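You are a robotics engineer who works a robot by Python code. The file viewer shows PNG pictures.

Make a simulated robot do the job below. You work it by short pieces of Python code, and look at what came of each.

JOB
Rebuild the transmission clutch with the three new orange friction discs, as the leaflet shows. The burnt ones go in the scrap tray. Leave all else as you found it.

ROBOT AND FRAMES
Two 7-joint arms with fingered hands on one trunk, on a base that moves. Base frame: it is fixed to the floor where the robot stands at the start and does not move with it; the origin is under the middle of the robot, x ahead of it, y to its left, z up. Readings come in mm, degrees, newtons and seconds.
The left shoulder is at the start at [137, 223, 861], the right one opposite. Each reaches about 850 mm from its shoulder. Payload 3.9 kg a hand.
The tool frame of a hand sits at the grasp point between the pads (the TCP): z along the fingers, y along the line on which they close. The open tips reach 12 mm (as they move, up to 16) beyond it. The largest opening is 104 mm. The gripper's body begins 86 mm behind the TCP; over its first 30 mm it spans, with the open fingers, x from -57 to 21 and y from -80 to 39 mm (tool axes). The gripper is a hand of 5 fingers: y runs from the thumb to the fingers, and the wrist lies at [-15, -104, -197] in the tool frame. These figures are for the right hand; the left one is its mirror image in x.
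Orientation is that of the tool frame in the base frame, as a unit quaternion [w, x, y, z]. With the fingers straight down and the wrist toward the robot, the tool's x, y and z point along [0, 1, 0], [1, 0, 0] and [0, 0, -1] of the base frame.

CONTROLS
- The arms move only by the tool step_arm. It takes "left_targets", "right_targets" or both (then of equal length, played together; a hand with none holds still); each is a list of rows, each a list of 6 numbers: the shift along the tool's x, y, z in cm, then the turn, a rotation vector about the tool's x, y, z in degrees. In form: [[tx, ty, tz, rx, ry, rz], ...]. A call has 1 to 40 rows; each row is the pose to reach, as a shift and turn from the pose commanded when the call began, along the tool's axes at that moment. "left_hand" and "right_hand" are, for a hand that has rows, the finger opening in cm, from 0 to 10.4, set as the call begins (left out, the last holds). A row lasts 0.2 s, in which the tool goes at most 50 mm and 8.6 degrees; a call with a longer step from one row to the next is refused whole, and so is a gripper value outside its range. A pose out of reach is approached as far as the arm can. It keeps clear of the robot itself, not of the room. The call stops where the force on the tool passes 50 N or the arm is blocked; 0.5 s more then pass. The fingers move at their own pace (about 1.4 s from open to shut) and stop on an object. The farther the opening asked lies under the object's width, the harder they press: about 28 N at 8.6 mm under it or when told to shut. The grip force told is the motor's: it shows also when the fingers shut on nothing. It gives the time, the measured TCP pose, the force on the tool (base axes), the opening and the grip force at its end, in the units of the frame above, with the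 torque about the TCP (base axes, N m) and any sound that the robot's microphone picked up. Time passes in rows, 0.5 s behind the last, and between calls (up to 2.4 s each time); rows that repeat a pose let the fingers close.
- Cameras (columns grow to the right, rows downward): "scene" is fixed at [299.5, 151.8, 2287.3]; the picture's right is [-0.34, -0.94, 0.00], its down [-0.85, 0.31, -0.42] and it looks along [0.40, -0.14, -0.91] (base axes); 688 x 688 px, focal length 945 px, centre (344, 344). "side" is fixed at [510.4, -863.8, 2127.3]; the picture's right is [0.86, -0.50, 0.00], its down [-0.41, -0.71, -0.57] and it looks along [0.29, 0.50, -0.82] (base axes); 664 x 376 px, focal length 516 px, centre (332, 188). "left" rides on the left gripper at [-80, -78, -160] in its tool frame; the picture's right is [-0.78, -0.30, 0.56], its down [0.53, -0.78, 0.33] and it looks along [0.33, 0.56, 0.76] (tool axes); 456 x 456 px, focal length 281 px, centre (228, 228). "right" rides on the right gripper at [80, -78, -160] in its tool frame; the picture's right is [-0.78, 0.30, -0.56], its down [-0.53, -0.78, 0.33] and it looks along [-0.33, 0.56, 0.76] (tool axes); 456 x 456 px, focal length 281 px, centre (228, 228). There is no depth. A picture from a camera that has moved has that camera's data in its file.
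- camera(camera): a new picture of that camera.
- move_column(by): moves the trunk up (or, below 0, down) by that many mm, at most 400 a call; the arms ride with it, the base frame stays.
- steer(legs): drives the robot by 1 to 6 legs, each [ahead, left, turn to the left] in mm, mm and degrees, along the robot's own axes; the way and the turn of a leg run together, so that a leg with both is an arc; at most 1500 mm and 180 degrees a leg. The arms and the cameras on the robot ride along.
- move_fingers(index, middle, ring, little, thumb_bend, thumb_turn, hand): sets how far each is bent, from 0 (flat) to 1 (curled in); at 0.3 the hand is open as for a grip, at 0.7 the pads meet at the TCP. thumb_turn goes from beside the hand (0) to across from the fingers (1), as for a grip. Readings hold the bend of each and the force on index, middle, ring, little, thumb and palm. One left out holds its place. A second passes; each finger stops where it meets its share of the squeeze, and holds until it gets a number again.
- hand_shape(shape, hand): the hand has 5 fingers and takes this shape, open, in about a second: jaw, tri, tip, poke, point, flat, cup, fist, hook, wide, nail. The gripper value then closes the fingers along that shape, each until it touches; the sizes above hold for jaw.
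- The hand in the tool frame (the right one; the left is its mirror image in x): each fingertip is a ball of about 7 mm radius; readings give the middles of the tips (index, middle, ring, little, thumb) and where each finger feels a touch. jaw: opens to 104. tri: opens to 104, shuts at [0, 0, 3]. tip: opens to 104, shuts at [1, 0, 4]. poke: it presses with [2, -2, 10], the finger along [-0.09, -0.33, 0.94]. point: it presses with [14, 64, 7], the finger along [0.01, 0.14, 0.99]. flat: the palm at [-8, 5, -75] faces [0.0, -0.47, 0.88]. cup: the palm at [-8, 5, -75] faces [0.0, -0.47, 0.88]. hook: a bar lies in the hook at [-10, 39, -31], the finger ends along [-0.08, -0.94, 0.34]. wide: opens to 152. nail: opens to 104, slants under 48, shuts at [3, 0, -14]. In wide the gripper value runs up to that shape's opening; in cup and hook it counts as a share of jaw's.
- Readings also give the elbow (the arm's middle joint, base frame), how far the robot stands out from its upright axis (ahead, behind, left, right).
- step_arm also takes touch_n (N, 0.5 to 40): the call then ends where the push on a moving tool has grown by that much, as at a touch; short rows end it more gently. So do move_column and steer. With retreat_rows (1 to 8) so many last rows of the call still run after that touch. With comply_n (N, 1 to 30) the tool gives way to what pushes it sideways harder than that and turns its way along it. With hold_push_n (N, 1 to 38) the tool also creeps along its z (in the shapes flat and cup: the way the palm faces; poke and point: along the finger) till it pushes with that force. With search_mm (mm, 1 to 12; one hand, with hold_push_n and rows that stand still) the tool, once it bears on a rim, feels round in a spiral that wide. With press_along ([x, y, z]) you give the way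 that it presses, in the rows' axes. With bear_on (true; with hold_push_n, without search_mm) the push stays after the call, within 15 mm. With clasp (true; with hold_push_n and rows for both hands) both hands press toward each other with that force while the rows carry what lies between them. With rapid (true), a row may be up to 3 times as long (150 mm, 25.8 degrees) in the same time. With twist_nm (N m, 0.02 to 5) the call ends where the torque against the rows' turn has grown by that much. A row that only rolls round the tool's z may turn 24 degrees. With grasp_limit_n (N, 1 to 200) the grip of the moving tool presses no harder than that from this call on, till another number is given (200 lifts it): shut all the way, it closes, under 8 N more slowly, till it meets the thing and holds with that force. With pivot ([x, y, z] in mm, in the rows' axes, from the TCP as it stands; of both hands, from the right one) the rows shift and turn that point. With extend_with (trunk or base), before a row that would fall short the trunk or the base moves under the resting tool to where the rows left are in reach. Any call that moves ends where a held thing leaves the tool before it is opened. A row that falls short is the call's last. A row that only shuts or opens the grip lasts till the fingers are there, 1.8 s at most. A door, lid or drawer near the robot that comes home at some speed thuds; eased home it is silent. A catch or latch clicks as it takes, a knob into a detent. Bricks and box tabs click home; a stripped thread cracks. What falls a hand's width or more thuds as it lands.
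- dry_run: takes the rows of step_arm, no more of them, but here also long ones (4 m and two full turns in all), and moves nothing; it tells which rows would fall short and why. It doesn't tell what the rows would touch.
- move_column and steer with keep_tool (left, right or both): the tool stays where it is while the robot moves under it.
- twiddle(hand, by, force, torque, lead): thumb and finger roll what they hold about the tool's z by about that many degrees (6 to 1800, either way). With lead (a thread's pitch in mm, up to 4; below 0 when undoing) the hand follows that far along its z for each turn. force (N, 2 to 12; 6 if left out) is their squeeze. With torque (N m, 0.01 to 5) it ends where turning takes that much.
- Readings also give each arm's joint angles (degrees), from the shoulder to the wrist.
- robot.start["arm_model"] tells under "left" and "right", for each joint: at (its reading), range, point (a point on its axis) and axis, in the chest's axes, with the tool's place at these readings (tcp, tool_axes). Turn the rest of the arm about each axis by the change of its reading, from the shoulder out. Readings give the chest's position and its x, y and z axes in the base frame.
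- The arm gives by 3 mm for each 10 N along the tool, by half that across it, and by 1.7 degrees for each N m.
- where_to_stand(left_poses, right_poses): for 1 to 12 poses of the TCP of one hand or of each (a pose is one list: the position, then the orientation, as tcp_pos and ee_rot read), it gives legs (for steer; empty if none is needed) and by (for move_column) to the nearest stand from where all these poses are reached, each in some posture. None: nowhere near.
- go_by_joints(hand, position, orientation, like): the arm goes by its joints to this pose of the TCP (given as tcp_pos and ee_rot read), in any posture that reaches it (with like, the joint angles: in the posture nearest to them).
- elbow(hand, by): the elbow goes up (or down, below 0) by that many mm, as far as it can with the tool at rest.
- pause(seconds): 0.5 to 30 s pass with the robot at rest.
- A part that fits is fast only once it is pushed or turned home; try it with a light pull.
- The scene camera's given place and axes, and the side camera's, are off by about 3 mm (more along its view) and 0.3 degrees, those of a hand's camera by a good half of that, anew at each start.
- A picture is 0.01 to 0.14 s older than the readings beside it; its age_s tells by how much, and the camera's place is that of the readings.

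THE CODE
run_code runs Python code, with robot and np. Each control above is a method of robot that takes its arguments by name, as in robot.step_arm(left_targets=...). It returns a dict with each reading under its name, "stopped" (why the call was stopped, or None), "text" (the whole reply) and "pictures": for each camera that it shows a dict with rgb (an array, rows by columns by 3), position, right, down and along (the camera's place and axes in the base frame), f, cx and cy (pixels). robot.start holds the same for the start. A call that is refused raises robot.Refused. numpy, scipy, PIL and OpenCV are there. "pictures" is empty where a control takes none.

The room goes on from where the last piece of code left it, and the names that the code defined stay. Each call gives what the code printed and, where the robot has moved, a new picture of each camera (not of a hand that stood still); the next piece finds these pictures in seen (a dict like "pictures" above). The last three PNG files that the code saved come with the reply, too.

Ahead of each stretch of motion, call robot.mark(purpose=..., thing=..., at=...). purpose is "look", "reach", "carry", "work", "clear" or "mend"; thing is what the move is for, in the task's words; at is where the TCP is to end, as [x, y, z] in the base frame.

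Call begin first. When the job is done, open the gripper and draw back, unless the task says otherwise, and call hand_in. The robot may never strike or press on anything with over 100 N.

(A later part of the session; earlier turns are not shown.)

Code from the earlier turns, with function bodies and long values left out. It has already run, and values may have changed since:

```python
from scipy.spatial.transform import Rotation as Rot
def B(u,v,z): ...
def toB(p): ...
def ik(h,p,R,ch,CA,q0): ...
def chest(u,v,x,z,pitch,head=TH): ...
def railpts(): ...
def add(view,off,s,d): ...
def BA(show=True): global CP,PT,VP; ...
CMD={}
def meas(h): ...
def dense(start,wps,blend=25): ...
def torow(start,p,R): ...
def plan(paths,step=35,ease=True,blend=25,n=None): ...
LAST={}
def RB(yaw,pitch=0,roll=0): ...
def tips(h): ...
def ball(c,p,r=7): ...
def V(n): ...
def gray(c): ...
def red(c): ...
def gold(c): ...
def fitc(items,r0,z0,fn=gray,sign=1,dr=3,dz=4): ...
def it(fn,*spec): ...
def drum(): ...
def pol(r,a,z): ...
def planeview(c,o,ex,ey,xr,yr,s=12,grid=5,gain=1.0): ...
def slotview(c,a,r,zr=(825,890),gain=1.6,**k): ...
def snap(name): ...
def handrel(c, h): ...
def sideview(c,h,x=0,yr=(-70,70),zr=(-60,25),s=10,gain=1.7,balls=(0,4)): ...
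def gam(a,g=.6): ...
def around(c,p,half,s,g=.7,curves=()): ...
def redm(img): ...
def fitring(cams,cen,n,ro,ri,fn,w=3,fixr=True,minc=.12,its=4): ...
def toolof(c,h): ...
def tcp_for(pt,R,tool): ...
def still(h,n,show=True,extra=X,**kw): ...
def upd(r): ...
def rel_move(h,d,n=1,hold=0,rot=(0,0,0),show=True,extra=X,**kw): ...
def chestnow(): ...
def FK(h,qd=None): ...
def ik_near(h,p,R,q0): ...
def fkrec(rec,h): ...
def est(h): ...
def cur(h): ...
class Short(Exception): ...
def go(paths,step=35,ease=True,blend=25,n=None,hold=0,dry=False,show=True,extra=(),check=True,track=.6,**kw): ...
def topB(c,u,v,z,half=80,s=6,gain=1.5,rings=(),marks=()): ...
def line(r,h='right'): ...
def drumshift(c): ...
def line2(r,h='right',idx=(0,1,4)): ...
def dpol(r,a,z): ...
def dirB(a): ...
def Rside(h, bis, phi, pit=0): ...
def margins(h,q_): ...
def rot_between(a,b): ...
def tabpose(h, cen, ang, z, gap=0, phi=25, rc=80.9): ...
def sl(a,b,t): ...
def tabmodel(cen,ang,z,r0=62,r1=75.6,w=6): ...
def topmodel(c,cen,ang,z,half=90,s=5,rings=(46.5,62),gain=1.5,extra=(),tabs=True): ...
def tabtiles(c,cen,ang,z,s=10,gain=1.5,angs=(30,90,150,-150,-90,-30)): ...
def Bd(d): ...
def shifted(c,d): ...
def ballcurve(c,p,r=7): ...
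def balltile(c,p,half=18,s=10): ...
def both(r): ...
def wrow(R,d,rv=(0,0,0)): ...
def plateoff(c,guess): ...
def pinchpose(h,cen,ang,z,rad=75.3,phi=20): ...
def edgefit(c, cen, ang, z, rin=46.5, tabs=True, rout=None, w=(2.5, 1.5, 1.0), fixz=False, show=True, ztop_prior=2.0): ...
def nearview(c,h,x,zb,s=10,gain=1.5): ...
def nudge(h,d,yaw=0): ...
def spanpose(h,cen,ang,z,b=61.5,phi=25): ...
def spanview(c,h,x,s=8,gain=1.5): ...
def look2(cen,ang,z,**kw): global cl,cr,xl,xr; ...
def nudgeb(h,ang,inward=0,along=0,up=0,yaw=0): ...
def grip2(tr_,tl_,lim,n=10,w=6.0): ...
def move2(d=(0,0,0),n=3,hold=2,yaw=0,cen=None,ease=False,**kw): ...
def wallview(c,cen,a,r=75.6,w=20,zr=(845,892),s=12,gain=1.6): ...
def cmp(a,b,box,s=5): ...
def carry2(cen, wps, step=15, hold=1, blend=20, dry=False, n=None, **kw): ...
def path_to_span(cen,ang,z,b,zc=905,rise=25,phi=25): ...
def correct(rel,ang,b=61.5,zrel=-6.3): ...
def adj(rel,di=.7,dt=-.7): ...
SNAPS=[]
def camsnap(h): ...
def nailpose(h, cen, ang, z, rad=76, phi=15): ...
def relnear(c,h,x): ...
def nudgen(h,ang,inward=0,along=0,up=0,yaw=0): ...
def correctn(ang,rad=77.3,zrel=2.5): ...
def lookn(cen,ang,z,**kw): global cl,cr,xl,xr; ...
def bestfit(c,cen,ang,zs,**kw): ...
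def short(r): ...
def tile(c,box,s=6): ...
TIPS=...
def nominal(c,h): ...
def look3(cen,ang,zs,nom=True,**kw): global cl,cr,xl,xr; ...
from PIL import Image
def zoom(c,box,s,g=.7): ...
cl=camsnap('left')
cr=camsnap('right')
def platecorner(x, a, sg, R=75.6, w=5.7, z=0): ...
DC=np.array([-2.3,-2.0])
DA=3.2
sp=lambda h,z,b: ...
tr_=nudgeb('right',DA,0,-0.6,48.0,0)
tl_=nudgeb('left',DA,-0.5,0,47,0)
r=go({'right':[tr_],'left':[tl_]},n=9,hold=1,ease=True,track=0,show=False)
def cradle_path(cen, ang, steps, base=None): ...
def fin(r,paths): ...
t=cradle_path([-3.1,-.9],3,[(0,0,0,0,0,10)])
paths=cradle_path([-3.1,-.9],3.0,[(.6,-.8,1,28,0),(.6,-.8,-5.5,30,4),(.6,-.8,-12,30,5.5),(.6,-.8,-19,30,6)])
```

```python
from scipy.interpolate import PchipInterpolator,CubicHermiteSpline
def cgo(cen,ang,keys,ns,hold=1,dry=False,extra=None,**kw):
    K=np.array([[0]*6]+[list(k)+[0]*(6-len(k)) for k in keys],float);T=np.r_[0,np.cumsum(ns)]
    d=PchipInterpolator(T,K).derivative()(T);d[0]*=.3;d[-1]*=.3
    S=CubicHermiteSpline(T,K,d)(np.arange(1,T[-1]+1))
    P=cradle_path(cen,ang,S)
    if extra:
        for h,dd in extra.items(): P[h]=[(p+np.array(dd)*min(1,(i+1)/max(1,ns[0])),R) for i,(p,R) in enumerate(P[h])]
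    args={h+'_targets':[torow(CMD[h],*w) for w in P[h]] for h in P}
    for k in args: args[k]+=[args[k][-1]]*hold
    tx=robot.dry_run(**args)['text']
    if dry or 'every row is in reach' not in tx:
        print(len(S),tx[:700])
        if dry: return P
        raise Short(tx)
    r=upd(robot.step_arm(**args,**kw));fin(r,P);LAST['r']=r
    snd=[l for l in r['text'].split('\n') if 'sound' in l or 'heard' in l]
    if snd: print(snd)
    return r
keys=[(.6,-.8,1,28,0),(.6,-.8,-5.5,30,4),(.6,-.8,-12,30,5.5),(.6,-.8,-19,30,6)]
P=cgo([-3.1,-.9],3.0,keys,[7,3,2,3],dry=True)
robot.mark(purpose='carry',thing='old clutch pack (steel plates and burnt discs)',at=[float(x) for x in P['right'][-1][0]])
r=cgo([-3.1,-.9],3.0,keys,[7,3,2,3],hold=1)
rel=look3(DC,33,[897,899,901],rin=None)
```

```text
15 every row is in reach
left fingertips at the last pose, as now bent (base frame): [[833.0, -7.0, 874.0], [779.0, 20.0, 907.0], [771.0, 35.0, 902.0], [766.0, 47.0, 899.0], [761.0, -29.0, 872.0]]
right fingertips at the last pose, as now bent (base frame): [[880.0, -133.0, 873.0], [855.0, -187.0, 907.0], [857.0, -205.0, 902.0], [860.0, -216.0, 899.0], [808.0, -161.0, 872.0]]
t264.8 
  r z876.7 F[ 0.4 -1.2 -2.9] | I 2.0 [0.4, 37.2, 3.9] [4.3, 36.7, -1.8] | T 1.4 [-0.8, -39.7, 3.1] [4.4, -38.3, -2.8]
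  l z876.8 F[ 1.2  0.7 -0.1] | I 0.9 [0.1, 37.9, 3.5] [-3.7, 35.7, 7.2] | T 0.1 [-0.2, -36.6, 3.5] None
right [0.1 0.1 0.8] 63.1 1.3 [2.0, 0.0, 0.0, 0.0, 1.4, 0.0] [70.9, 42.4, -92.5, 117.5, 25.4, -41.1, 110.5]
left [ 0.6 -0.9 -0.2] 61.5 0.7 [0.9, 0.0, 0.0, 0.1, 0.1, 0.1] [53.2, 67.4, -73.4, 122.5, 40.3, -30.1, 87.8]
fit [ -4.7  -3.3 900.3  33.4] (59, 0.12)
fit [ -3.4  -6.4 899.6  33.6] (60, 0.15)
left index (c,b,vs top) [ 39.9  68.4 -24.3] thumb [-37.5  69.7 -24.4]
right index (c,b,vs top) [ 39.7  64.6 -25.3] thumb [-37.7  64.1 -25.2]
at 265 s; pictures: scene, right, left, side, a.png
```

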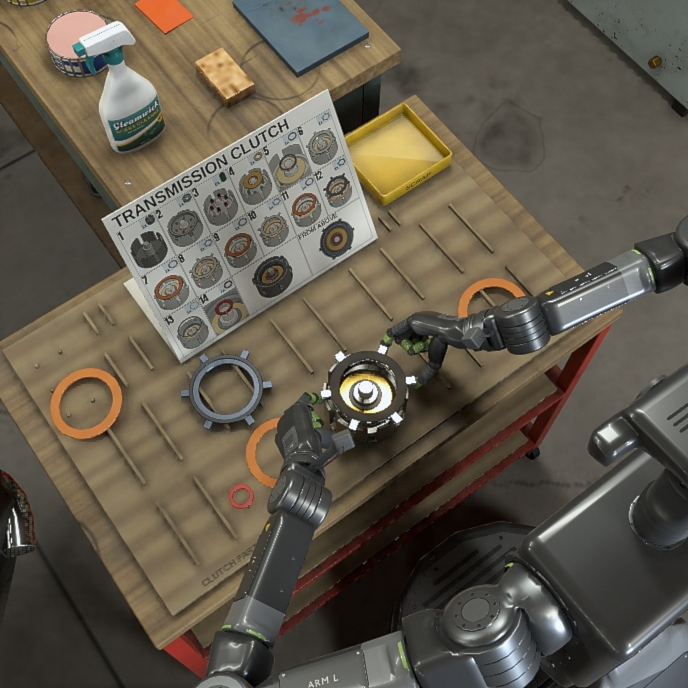

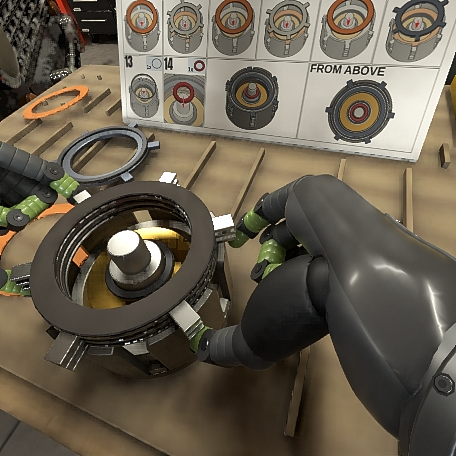

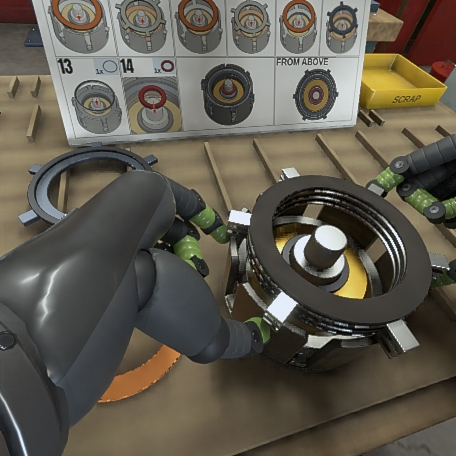

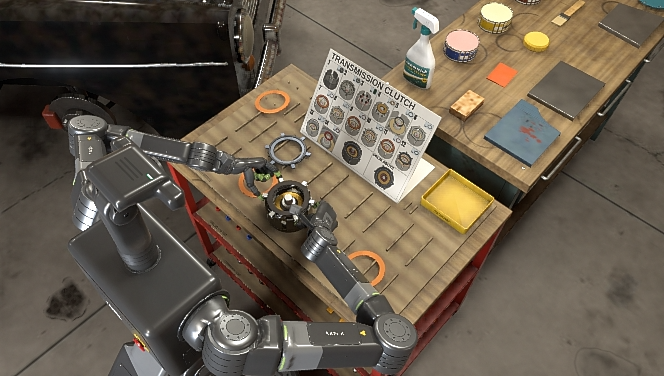

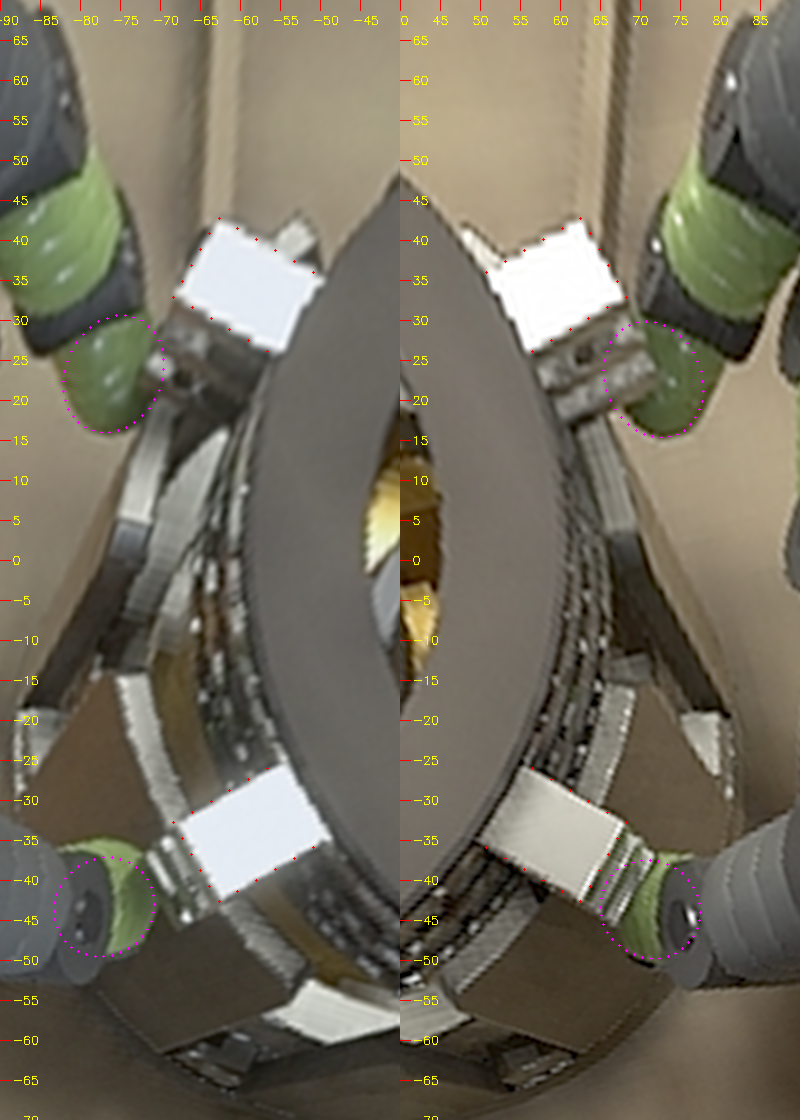

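```python
SC=np.array([-4.0,-4.9]);SA=33.5
def rebase():
    for h in('right','left'): CMD[h]=(est(h)[0],CMD[h][1])
def relpath(rel,ang,pts):
    import io,contextlib
    with contextlib.redirect_stdout(io.StringIO()): W=[correct(rel,ang,b,z) for b,z in pts]
    return {'right':[w[0] for w in W],'left':[w[1] for w in W]}
def wgo(paths,ns,hold=1,dry=False,**kw):
    # smooth rows through waypoints, both hands in step
    from scipy.spatial.transform import Slerp
    T=np.r_[0,np.cumsum(ns)];tt=np.arange(1,T[-1]+1);args={}
    for h,w in paths.items():
        p0,R0=CMD[h]
        K=np.array([np.zeros(6)]+[np.r_[p-p0,(R*R0.inv()).as_rotvec()] for p,R in w])
        d=PchipInterpolator(T,K).derivative()(T) if len(T)>2 else np.array([K[1]/T[1]]*2);d[0]*=.4;d[-1]*=.3
        S=CubicHermiteSpline(T,K,d)(tt)
        rows=[torow(CMD[h],p0+s[:3],Rot.from_rotvec(s[3:])*R0) for s in S];args[h+'_targets']=rows+[rows[-1]]*hold
    tx=robot.dry_run(**args)['text']
    if dry or 'every row is in reach' not in tx:
        print(T[-1],tx[:700])
        if dry: return
        raise Short(tx)
    r=upd(robot.step_arm(**args,**kw));LAST['r']=r
    if len(paths)==2: fin(r,paths)
    else:
        h=list(paths)[0];CMD[h]=paths[h][-1] if r['stopped'] is None and 'hold_push_n' not in kw else est(h)
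        line2(r,h);print((toB(est(h)[0])-toB(paths[h][-1][0])).round(1),r[h+'_contact_force'],r[h+'_joint angles'])
    snd=[l for l in r['text'].split('\n') if 'sound' in l or 'heard' in l]
    if snd: print(snd)
    return r
paths=relpath(rel,SA,[(72,-27),(77,-18),(76.5,-3),(74.5,0.5)])
robot.mark(purpose='reach',thing='top steel plate with burnt friction disc',at=[float(x) for x in paths['right'][-1][0]])
r=wgo(paths,[2,2,2,1],hold=0,grasp_limit_n=1)
rel=look3(SC,SA,[897,899,901],rin=None)
```

```text
t265.6 stopped in row 2 (left hand): the held thing left the tool; the commanded pose is now the measured one
  r z876.7 F[-0.4 -1.  -0.8] | I 0.7 [0.5, 35.5, 4.9] [5.2, 35.7, -0.4] | T 0.4 [-0.5, -37.9, 2.9] [5.8, -36.7, -1.3]
  l z874.7 F[ 0.2 -0.1 -0.2] | I 0.1 [0.1, 37.9, 3.5] None | T 0.0 [0.2, -38.8, 3.2] None
right [ -0.3   9.1 -24.6] 60.8 1.3 [0.7, 0.0, 0.0, 0.1, 0.4, 0.0] [70.8, 42.6, -92.3, 117.7, 25.5, -41.2, 110.3]
left [  1.4  -6.3 -26.9] 62.9 0.0 [0.1, 0.0, 0.1, 0.0, 0.0, 0.0] [52.6, 67.4, -73.0, 122.7, 39.5, -30.5, 88.8]
fit [-3.800e+00 -7.000e-01  9.006e+02  3.360e+01] (58, 0.12)
fit [ -5.5  -3.9 898.2  33.8] (61, 0.13)
left index (c,b,vs top) [ 40.   67.9 -25.9] thumb [-37.4  68.8 -25.8]
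right index (c,b,vs top) [ 39.4  66.7 -24.4] thumb [-38.   66.  -24.3]
at 266 s; pictures: scene, side, a.png
```

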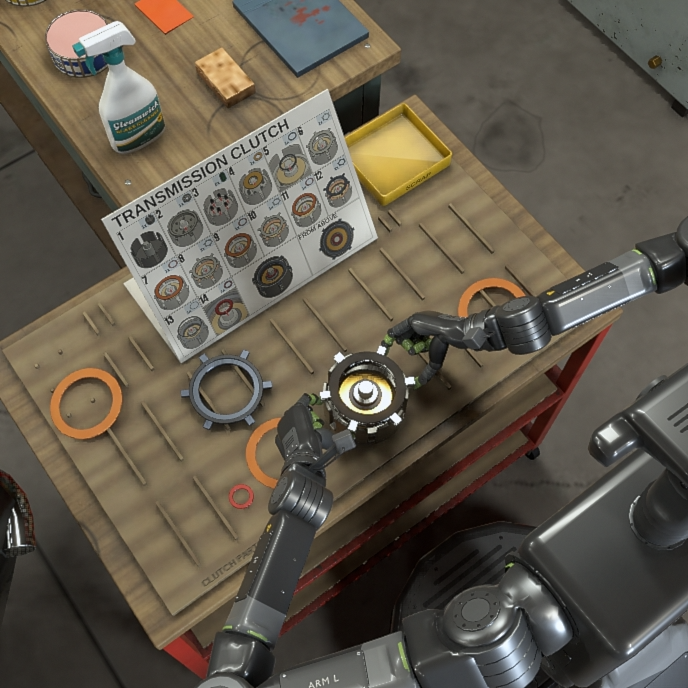

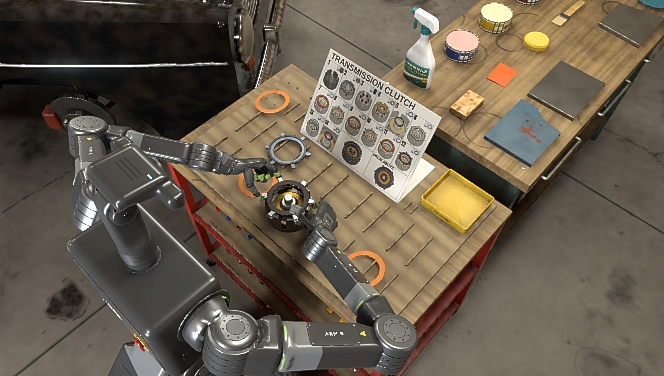

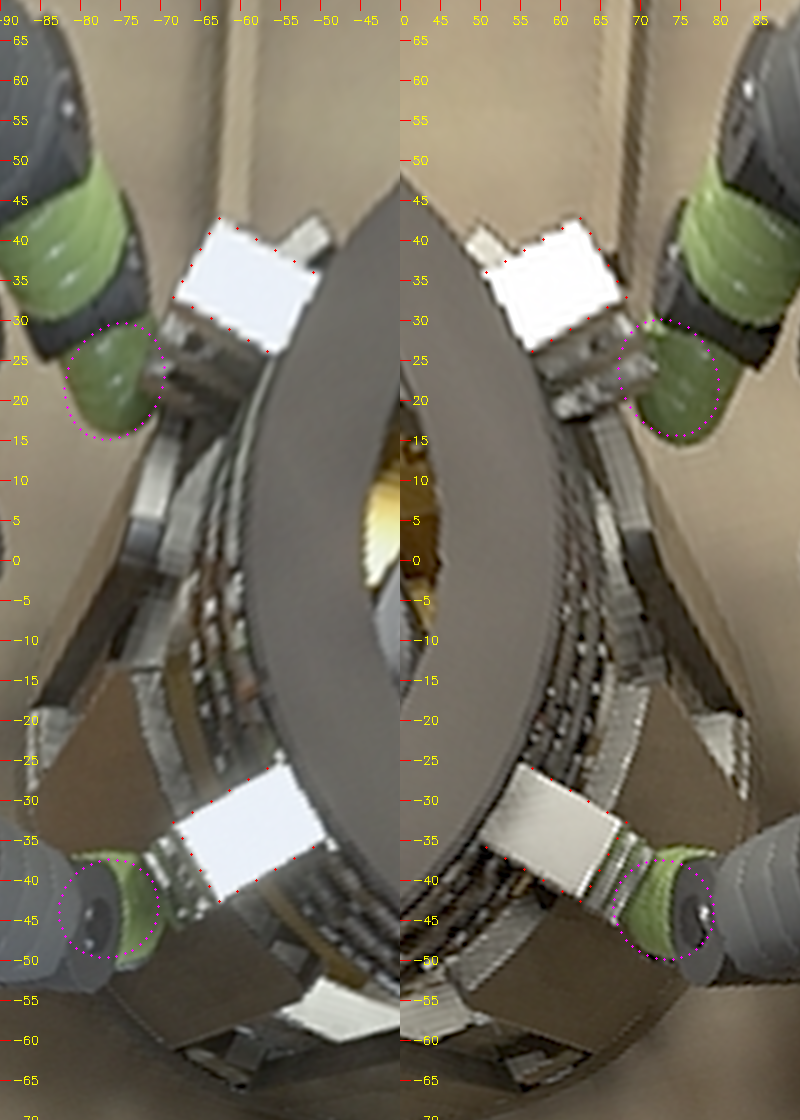

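```python
SC=np.array([-4.6,-2.3]);SA=33.6
paths=relpath(rel,SA,[(74,-24),(77,-15),(76.5,-3),(74.5,0.5)])
robot.mark(purpose='reach',thing='top steel plate with burnt friction disc',at=[float(x) for x in paths['right'][-1][0]])
r=wgo(paths,[2,1,2,1],hold=0,grasp_limit_n=1,right_hand=6.45,left_hand=6.45)
rel=look3(SC,SA,[897,899,901],rin=None)
```

```text
t267.3 
  r z901.6 F[-0.9  0.1  0.1] | I 0.0 [0.2, 39.1, 4.2] None | T 0.0 [0.0, -39.0, 3.0] None
  l z903.5 F[ 0.2  1.  -0.1] | I 0.0 [-0.1, 39.3, 3.9] None | T 0.0 [-0.7, -40.5, 3.9] None
right [-0.9  0.6 -0.4] 65.0 0.1 [0.0, 0.0, 0.1, 0.1, 0.0, 0.1] [74.2, 44.7, -91.9, 120.0, 30.6, -41.5, 107.9]
left [0.6 0.5 1.4] 65.3 0.1 [0.0, 0.0, 0.0, 0.0, 0.0, 0.0] [55.5, 69.7, -71.9, 125.2, 44.4, -32.5, 87.3]
fit [ -3.   -1.3 898.3  33.7] (61, 0.14)
fit [ -4.8  -5.2 899.2  33.9] (59, 0.13)
left index (c,b,vs top) [39.  73.3  1. ] thumb [-38.4  73.7   1.1]
right index (c,b,vs top) [38.3 75.5 -0.2] thumb [-39.1  75.2  -0.2]
at 267 s; pictures: scene, right, left, side, a.png
```

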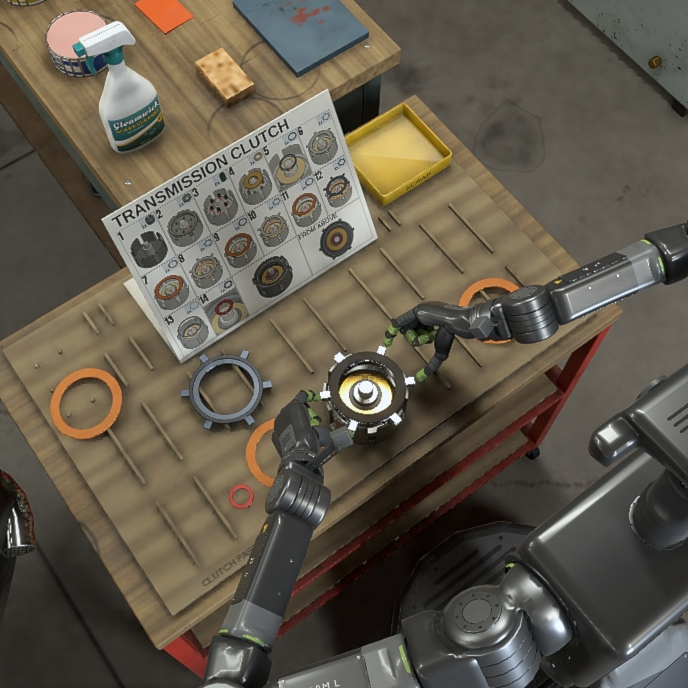

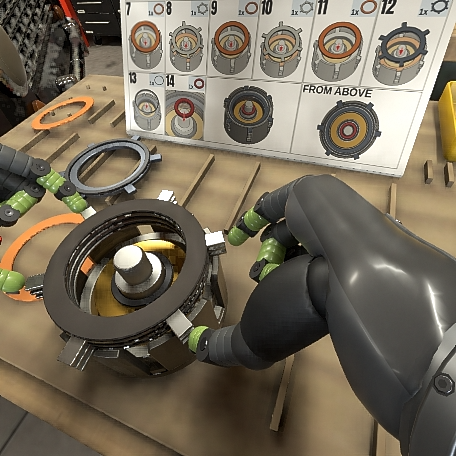

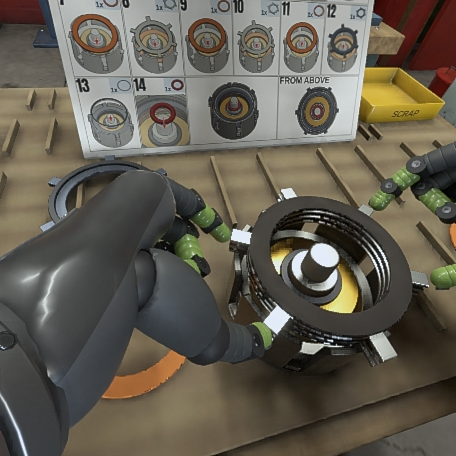

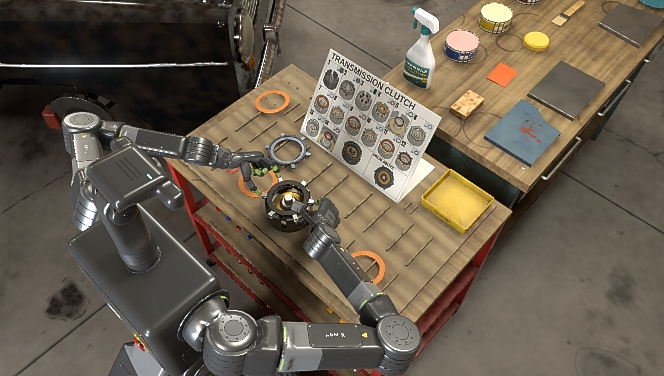

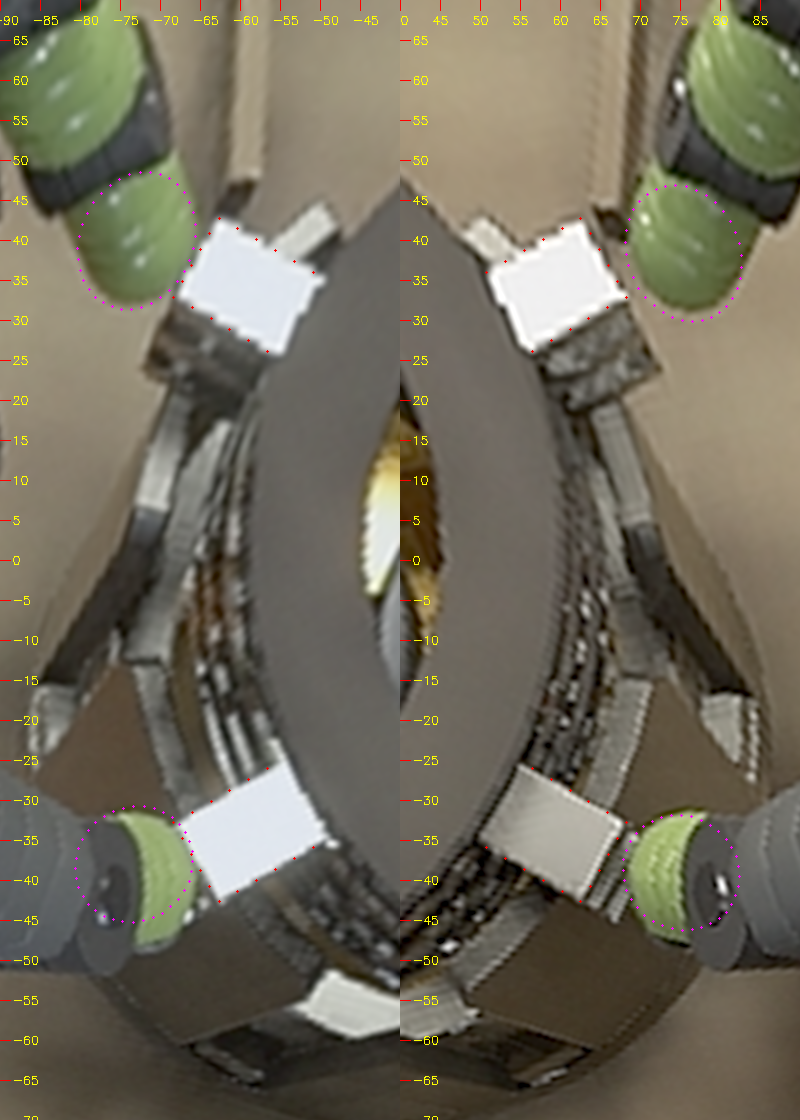

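```python
SC=np.array([-3.9,-3.2]);SA=33.7
tr_=nudgeb('right',SA,6.8,.4,0.3,0);tl_=nudgeb('left',SA,5.2,-.3,-1.0,0)
robot.mark(purpose='reach',thing='top steel plate with burnt friction disc',at=[float(x) for x in tr_[0]])
r=wgo({'right':[tr_],'left':[tl_]},[2],hold=1,grasp_limit_n=1)
```

```text
t268.4 
  r z902.3 F[ 0.7 -3.9  0.1] | I 1.7 [-0.5, 40.1, 3.5] [2.2, 36.9, 7.9] | T 1.4 [-1.3, -40.0, 3.4] [2.8, -37.2, 7.4]
  l z900.8 F[0.2 3.3 1. ] | I 2.0 [1.5, 39.9, 4.4] [-3.1, 38.0, 8.2] | T 1.4 [1.6, -41.2, 2.5] [-2.4, -37.2, 6.1]
right [-0.2 -0.6  0.5] 66.1 0.0 [1.7, 0.0, 0.0, 0.0, 1.4, 0.1] [74.1, 43.6, -91.5, 119.7, 30.4, -42.4, 108.3]
left [0.1 1.6 0.8] 65.3 0.1 [2.0, 0.0, 0.0, 0.1, 1.4, 0.1] [55.1, 69.0, -71.6, 125.4, 43.2, -33.3, 88.3]
at 268 s; pictures: scene, right, left, side
```

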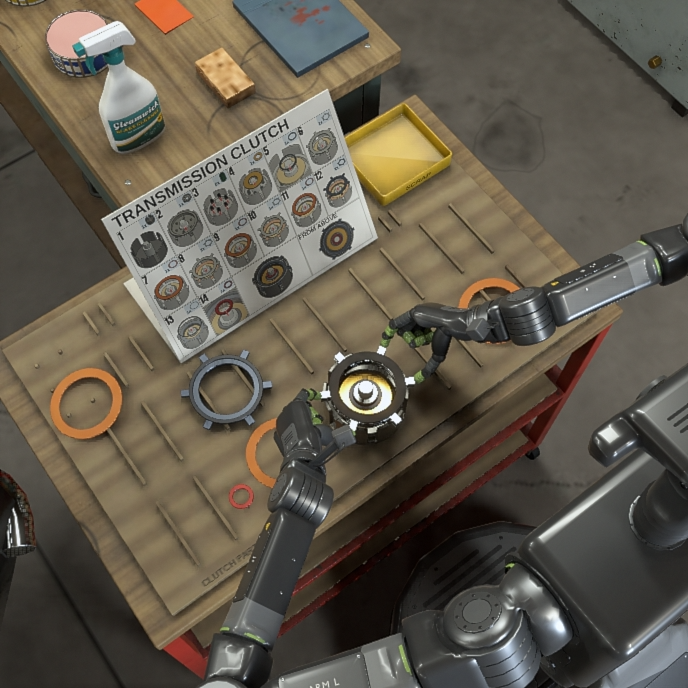

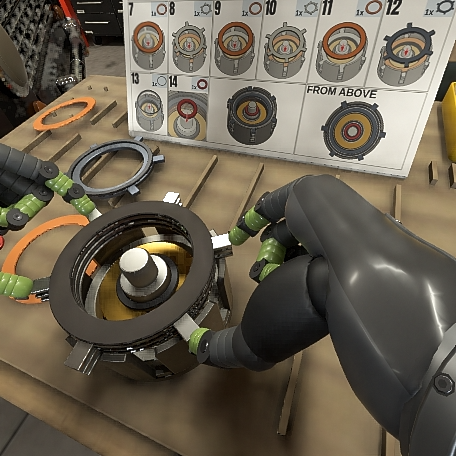

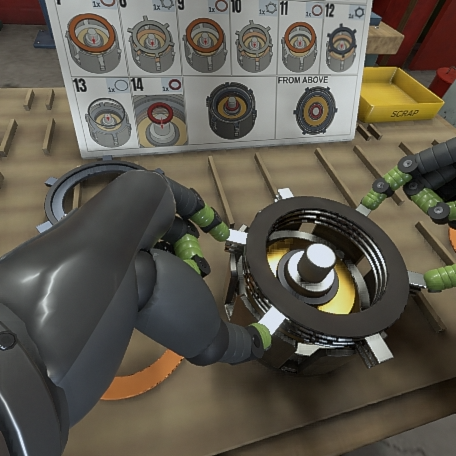

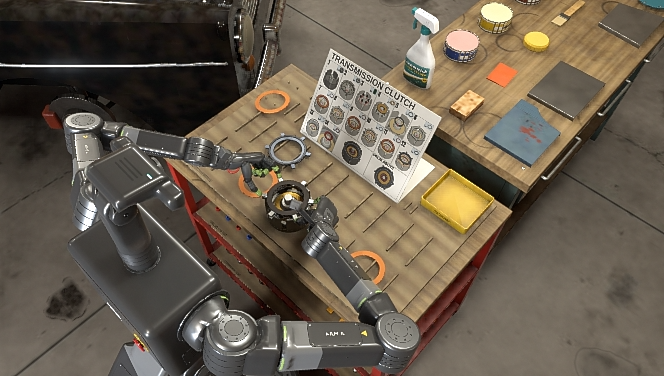

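```python
P=cradle_path(SC,SA,[(0,0,1.2,-30,0)])
robot.mark(purpose='work',thing='top steel plate with burnt friction disc',at=[float(x) for x in P['right'][-1][0]])
r=cgo(SC,SA,[(0,0,1.2,-14,0)],[4],hold=0)
rel=look3(SC,SA-13,[899,901],rin=None)
```

```text
t269.8 
  r z903.1 F[-0.6 -0.2 -0.7] | I 0.0 [0.0, 39.0, 4.0] None | T 0.1 [-0.3, -40.5, 2.4] None
  l z903.2 F[-0.2 -0.   1.2] | I 0.1 [-0.2, 39.6, 4.4] None | T 0.1 [-0.5, -41.1, 2.0] None
right [0.5 0.7 0.3] 64.2 0.1 [0.0, 0.0, 0.0, 0.0, 0.1, 0.1] [67.5, 39.8, -87.9, 127.7, 16.5, -63.9, 124.5]
left [-0.5  1.7  2.1] 62.7 0.0 [0.1, 0.0, 0.1, 0.1, 0.1, 0.0] [65.9, 66.2, -79.5, 113.7, 81.8, -27.4, 46.2]
fit [ -4.1  -2.9 897.4  20.7] (35, 0.29)
fit [ -4.3  -2.9 897.5  20.7] (34, 0.24)
left index (c,b,vs top) [39.1 70.3  4.9] thumb [-38.2  71.7   5. ]
right index (c,b,vs top) [37.3 69.7  3.2] thumb [-40.1  68.2   3.3]
at 270 s; pictures: scene, right, left, side, a.png
```

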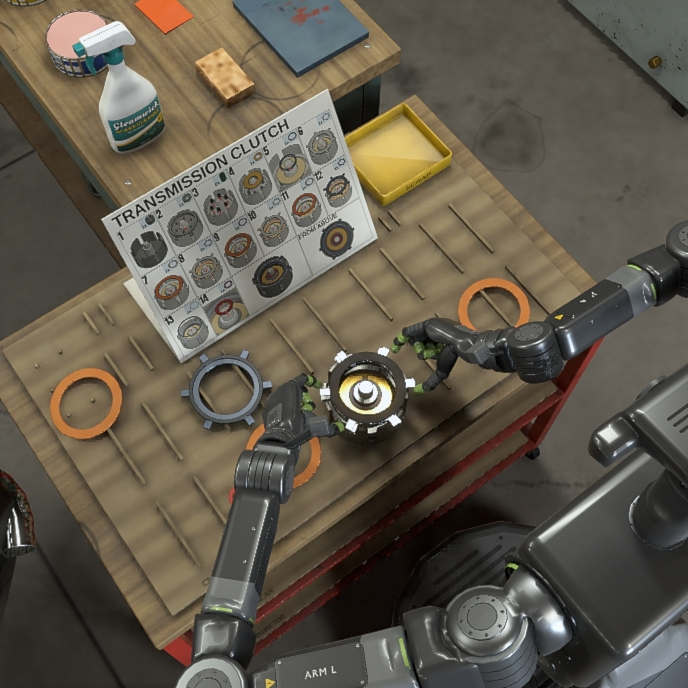

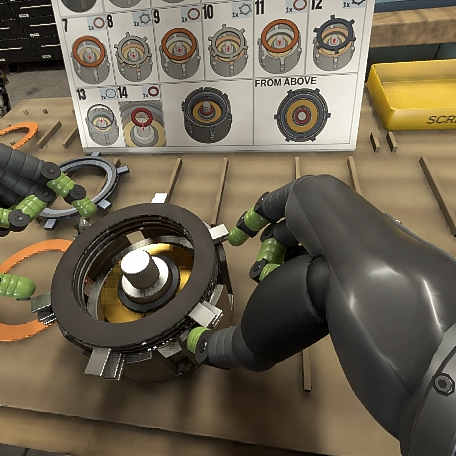

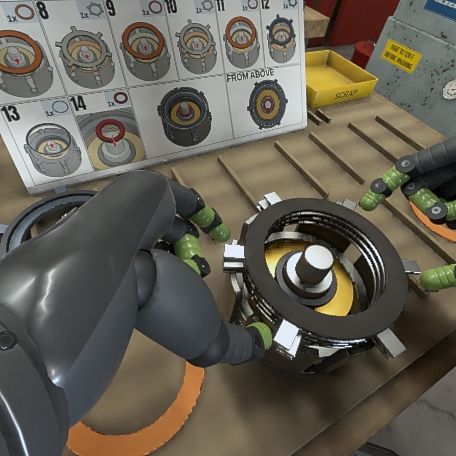

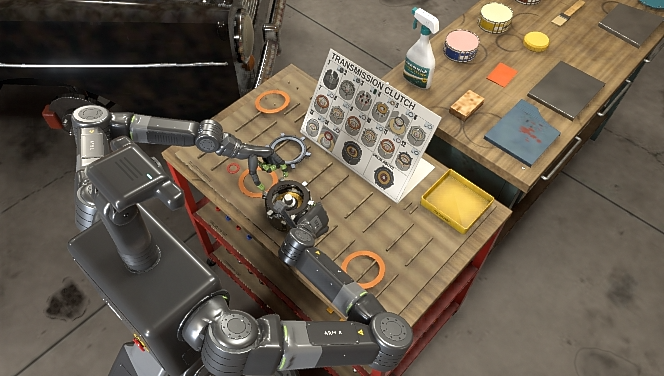

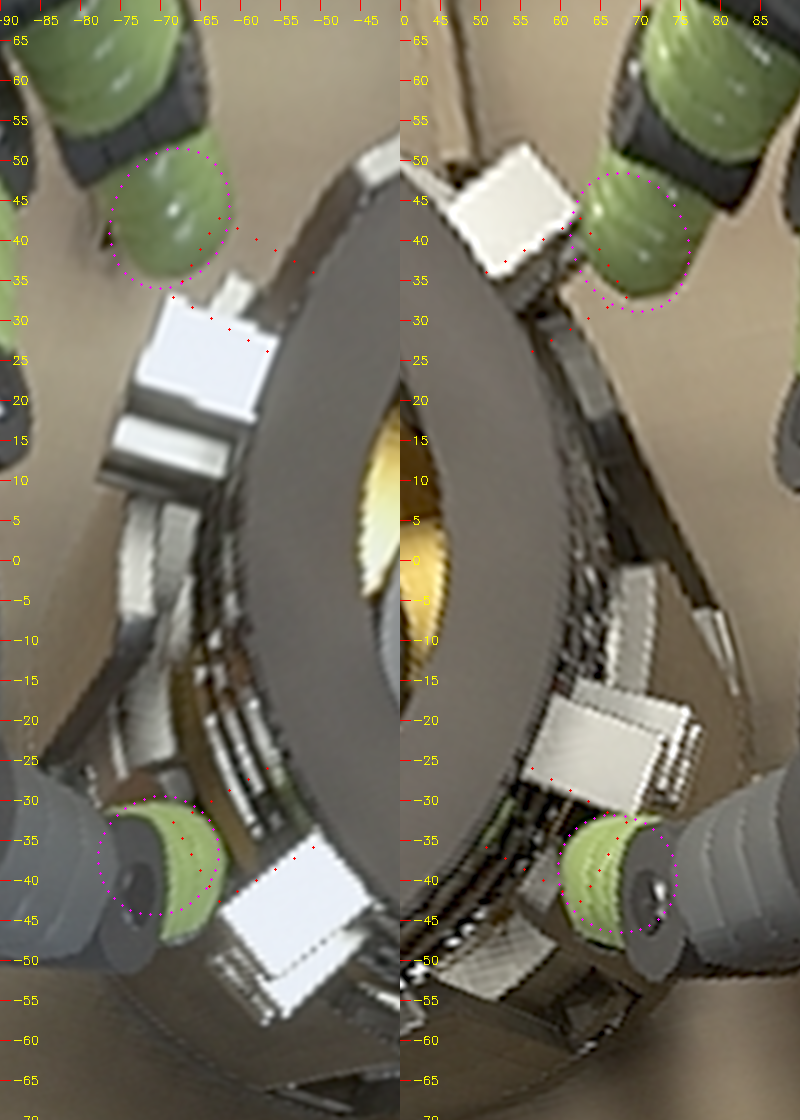

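```python
xl=bestfit(cl,SC+[.5,1.5],29.7,[899],rin=None);xr=bestfit(cr,SC+[-.5,-1.5],29.7,[899],rin=None)
for c,x in((cl,xl),(cr,xr)):
    for i in(0,4):
        d=toB(c['tips'][i])-np.r_[x[:2],x[2]];print(np.hypot(*d[:2]).round(1),((np.degrees(np.arctan2(d[1],d[0]))-x[3])%60).round(1),d[2].round(1))
HA=19.7
keys=[(0,0,-1.5,0,-6),(0,0,-1.5,31.5,-6),(0,0,-3,32,8),(0,0,-10,41,7),(0,0,-17,41,-2)]
P=cgo(SC,HA,keys,[2,8,2,2,2],dry=True)
for h in P:
    for k in(9,15): 
        q=ik_near(h,*P[h][k]) if False else None
import inspect;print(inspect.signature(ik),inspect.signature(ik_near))
```

```text
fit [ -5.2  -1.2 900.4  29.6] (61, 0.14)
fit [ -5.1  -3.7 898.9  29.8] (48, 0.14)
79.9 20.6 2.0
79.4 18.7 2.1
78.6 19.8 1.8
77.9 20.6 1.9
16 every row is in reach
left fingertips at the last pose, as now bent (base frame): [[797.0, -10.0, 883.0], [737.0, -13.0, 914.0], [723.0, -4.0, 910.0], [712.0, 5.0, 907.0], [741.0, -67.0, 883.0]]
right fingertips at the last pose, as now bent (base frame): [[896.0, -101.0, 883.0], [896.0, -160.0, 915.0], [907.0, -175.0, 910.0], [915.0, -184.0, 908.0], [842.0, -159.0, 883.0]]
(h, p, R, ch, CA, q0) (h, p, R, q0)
at 270 s; pictures: scene, side
```

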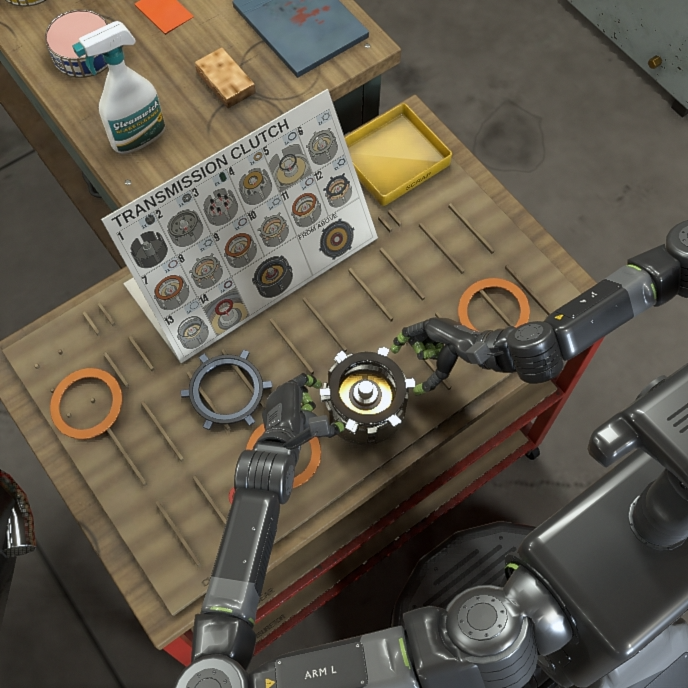

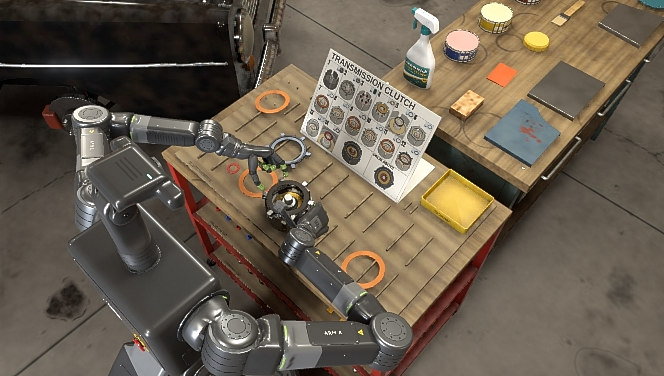

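```python
SC=np.array([-4.6,-2.5])
keys=[(0,0,-0.8,0,-5.3),(0,0,-0.8,32,-5.3)]
P=cradle_path(SC,HA,keys)
robot.mark(purpose='work',thing='top steel plate with burnt friction disc',at=[float(x) for x in P['right'][-1][0]])
r=cgo(SC,HA,keys,[2,9],hold=0,right_hand=5.95,left_hand=5.95,grasp_limit_n=1)
xl=bestfit(camsnap('left'),SC+[.5,1.5],61,[899],rin=None);xr=bestfit(camsnap('right'),SC+[-.5,-1.5],61,[899],rin=None)
cl=SNAPS[-2][1];cr=SNAPS[-1][1]
Image.fromarray(np.hstack([zoom(cl,(200,180,440,400),3,.7),zoom(cr,(16,180,256,400),3,.7)])).save('/tmp/z5.png')
```

```text
t271.7 stopped in row 8 (left hand): the held thing left the tool; the commanded pose is now the measured one
  r z902.5 F[ 0.7 -0.3  0.5] | I 0.0 [0.5, 37.0, 4.1] None | T 0.0 [0.2, -37.9, 3.0] None
  l z901.4 F[ 0.1 -0.5  0.2] | I 0.1 [-1.2, 37.4, 4.5] None | T 0.0 [-0.8, -37.7, 3.0] None
right [-25.3  -5.3  -0.6] 59.9 0.1 [0.0, 0.0, 0.1, 0.1, 0.0, 0.0] [71.9, 41.9, -89.8, 121.9, 25.8, -49.0, 113.6]
left [23.5  5.   0.2] 59.8 0.1 [0.1, 0.0, 0.1, 0.2, 0.0, 0.0] [61.0, 68.1, -76.9, 122.6, 51.1, -30.3, 80.3]
fit [ -8.1   3.4 898.7  61.3] (10, 0.17)
fit [ -5.6  -2.2 899.3  60.3] (12, 0.11)
at 272 s; pictures: scene, right, left, side, z5.png
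```

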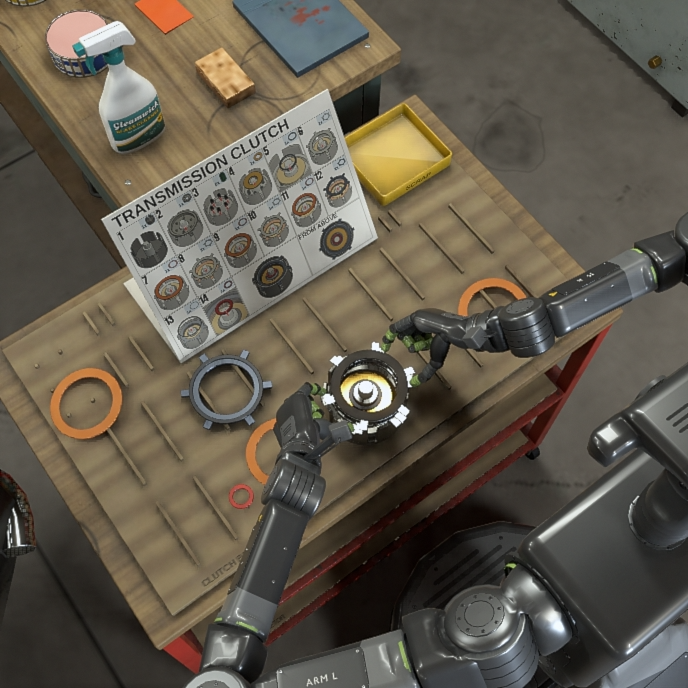

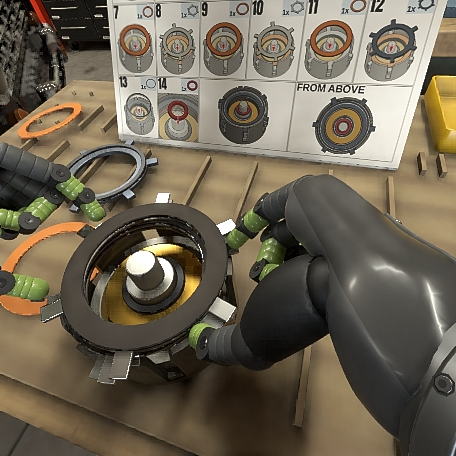

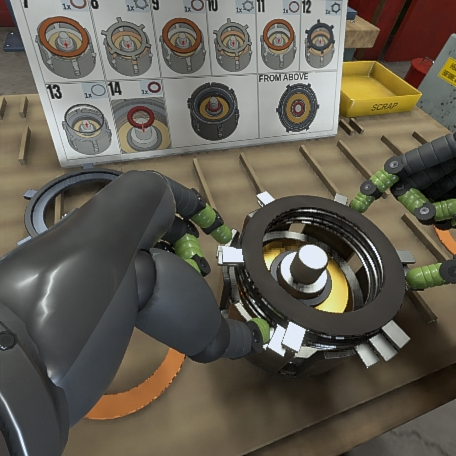

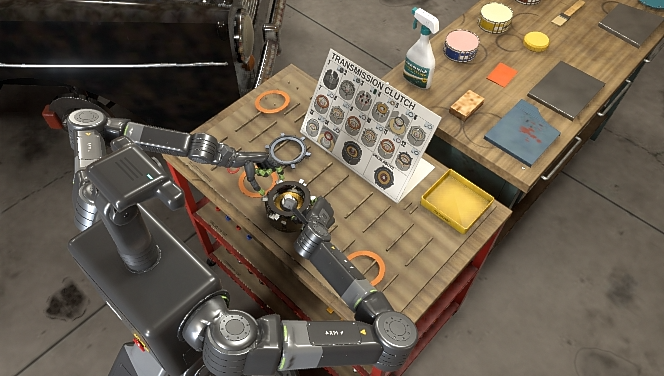

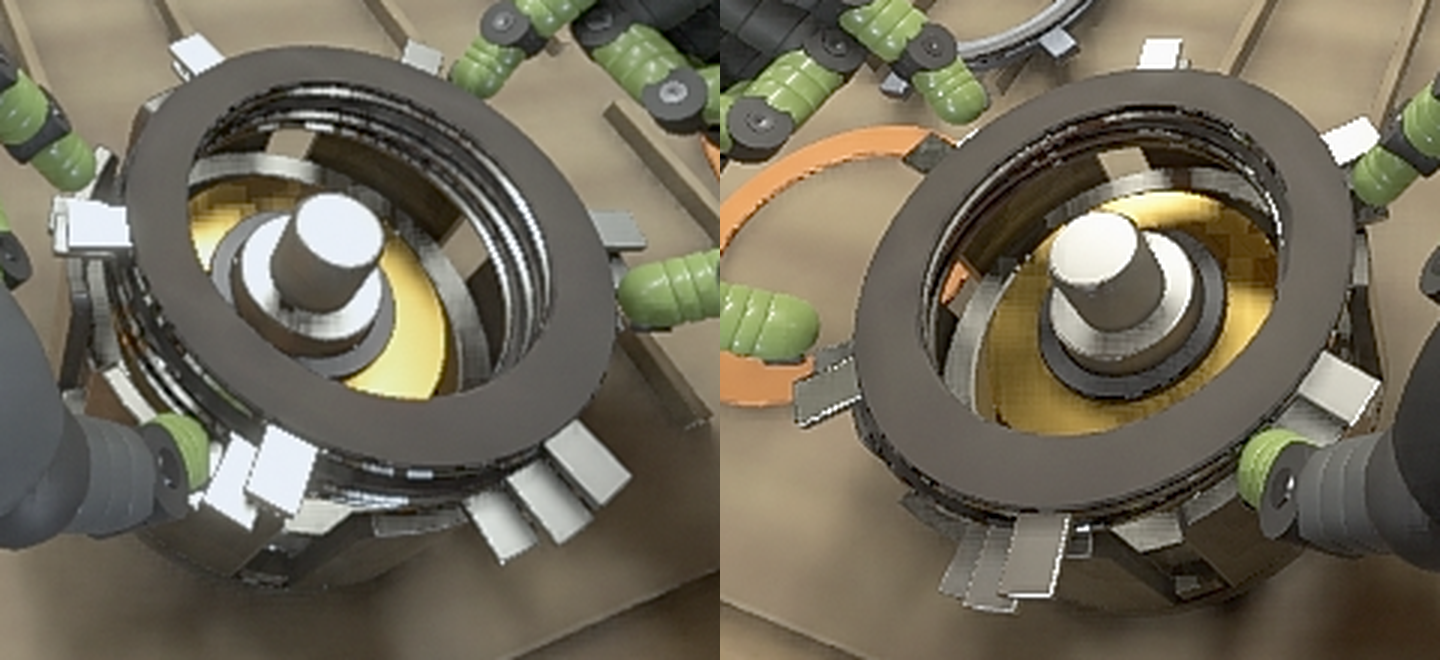

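```python
def angscan(c,cen,z,angs):
    import io,contextlib
    out=[]
    for a in angs:
        buf=io.StringIO()
        with contextlib.redirect_stdout(buf): x=edgefit(c,cen,a,z,rin=None,ztop_prior=.7)
        t=buf.getvalue().split();out.append((int(t[-3])/(float(t[-1])+.15),x,int(t[-3]),float(t[-1])))
    out.sort(key=lambda o:-o[0]);print('scan',out[0][1].round(1),out[0][2:]);return out[0][1]
xl=angscan(cl,SC+[.5,1.5],899.3,np.arange(36,50,1.5));xr=angscan(cr,SC+[-.5,-1.5],899,np.arange(36,50,1.5))
def tipsrel(c,x):
    for i in(0,4):
        d=toB(c['tips'][i])-np.r_[x[:2],x[2]];print('  R %.1f  ang vs tab %.1f  z %.1f'%(np.hypot(*d[:2]),((np.degrees(np.arctan2(d[1],d[0]))-x[3])%60)-30,d[2]))
nominal(cl,'left') if False else None
tipsrel(cl,xl);tipsrel(cr,xr)
# the tab nearest the robot, seen by both
for z,(u,v) in((899,(615,490)),(892.5,(573,530)),(886,(520,555))):
    px=np.array([u,v])/3+[200,180];d=np.array(cl['along'])+(px[0]-cl['cx'])/cl['f']*np.array(cl['right'])+(px[1]-cl['cy'])/cl['f']*np.array(cl['down'])
    q=toB(cl['position']+d*(z-cl['position'][2])/d[2]);e=q[:2]-xl[:2];print(z,q.round(1),np.hypot(*e).round(1),np.degrees(np.arctan2(e[1],e[0]))%360-150)
Image.fromarray(np.hstack([topB(cl,*xl[:2],892.5,half=90,s=4),topB(cr,*xr[:2],892.5,half=90,s=4)])).save('/tmp/z6.png')
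```

```text
scan [ -5.9   1.1 900.8  39.4] (38, 0.24)
scan [ -1.8  -5.3 898.8  43.2] (31, 0.2)
  R 70.6  ang vs tab -13.2  z -0.0
  R 70.5  ang vs tab -8.9  z -0.2
  R 71.0  ang vs tab -12.6  z 1.8
  R 73.0  ang vs tab -15.3  z 1.6
899 [-76.  -26.9 899. ] 75.5 51.74661764202722
892.5 [-79.7 -17.2 892.5] 76.1 43.876742989166445
886 [-80.2  -6.9 886. ] 74.8 36.103781843422894
at 272 s; pictures: z6.png
```

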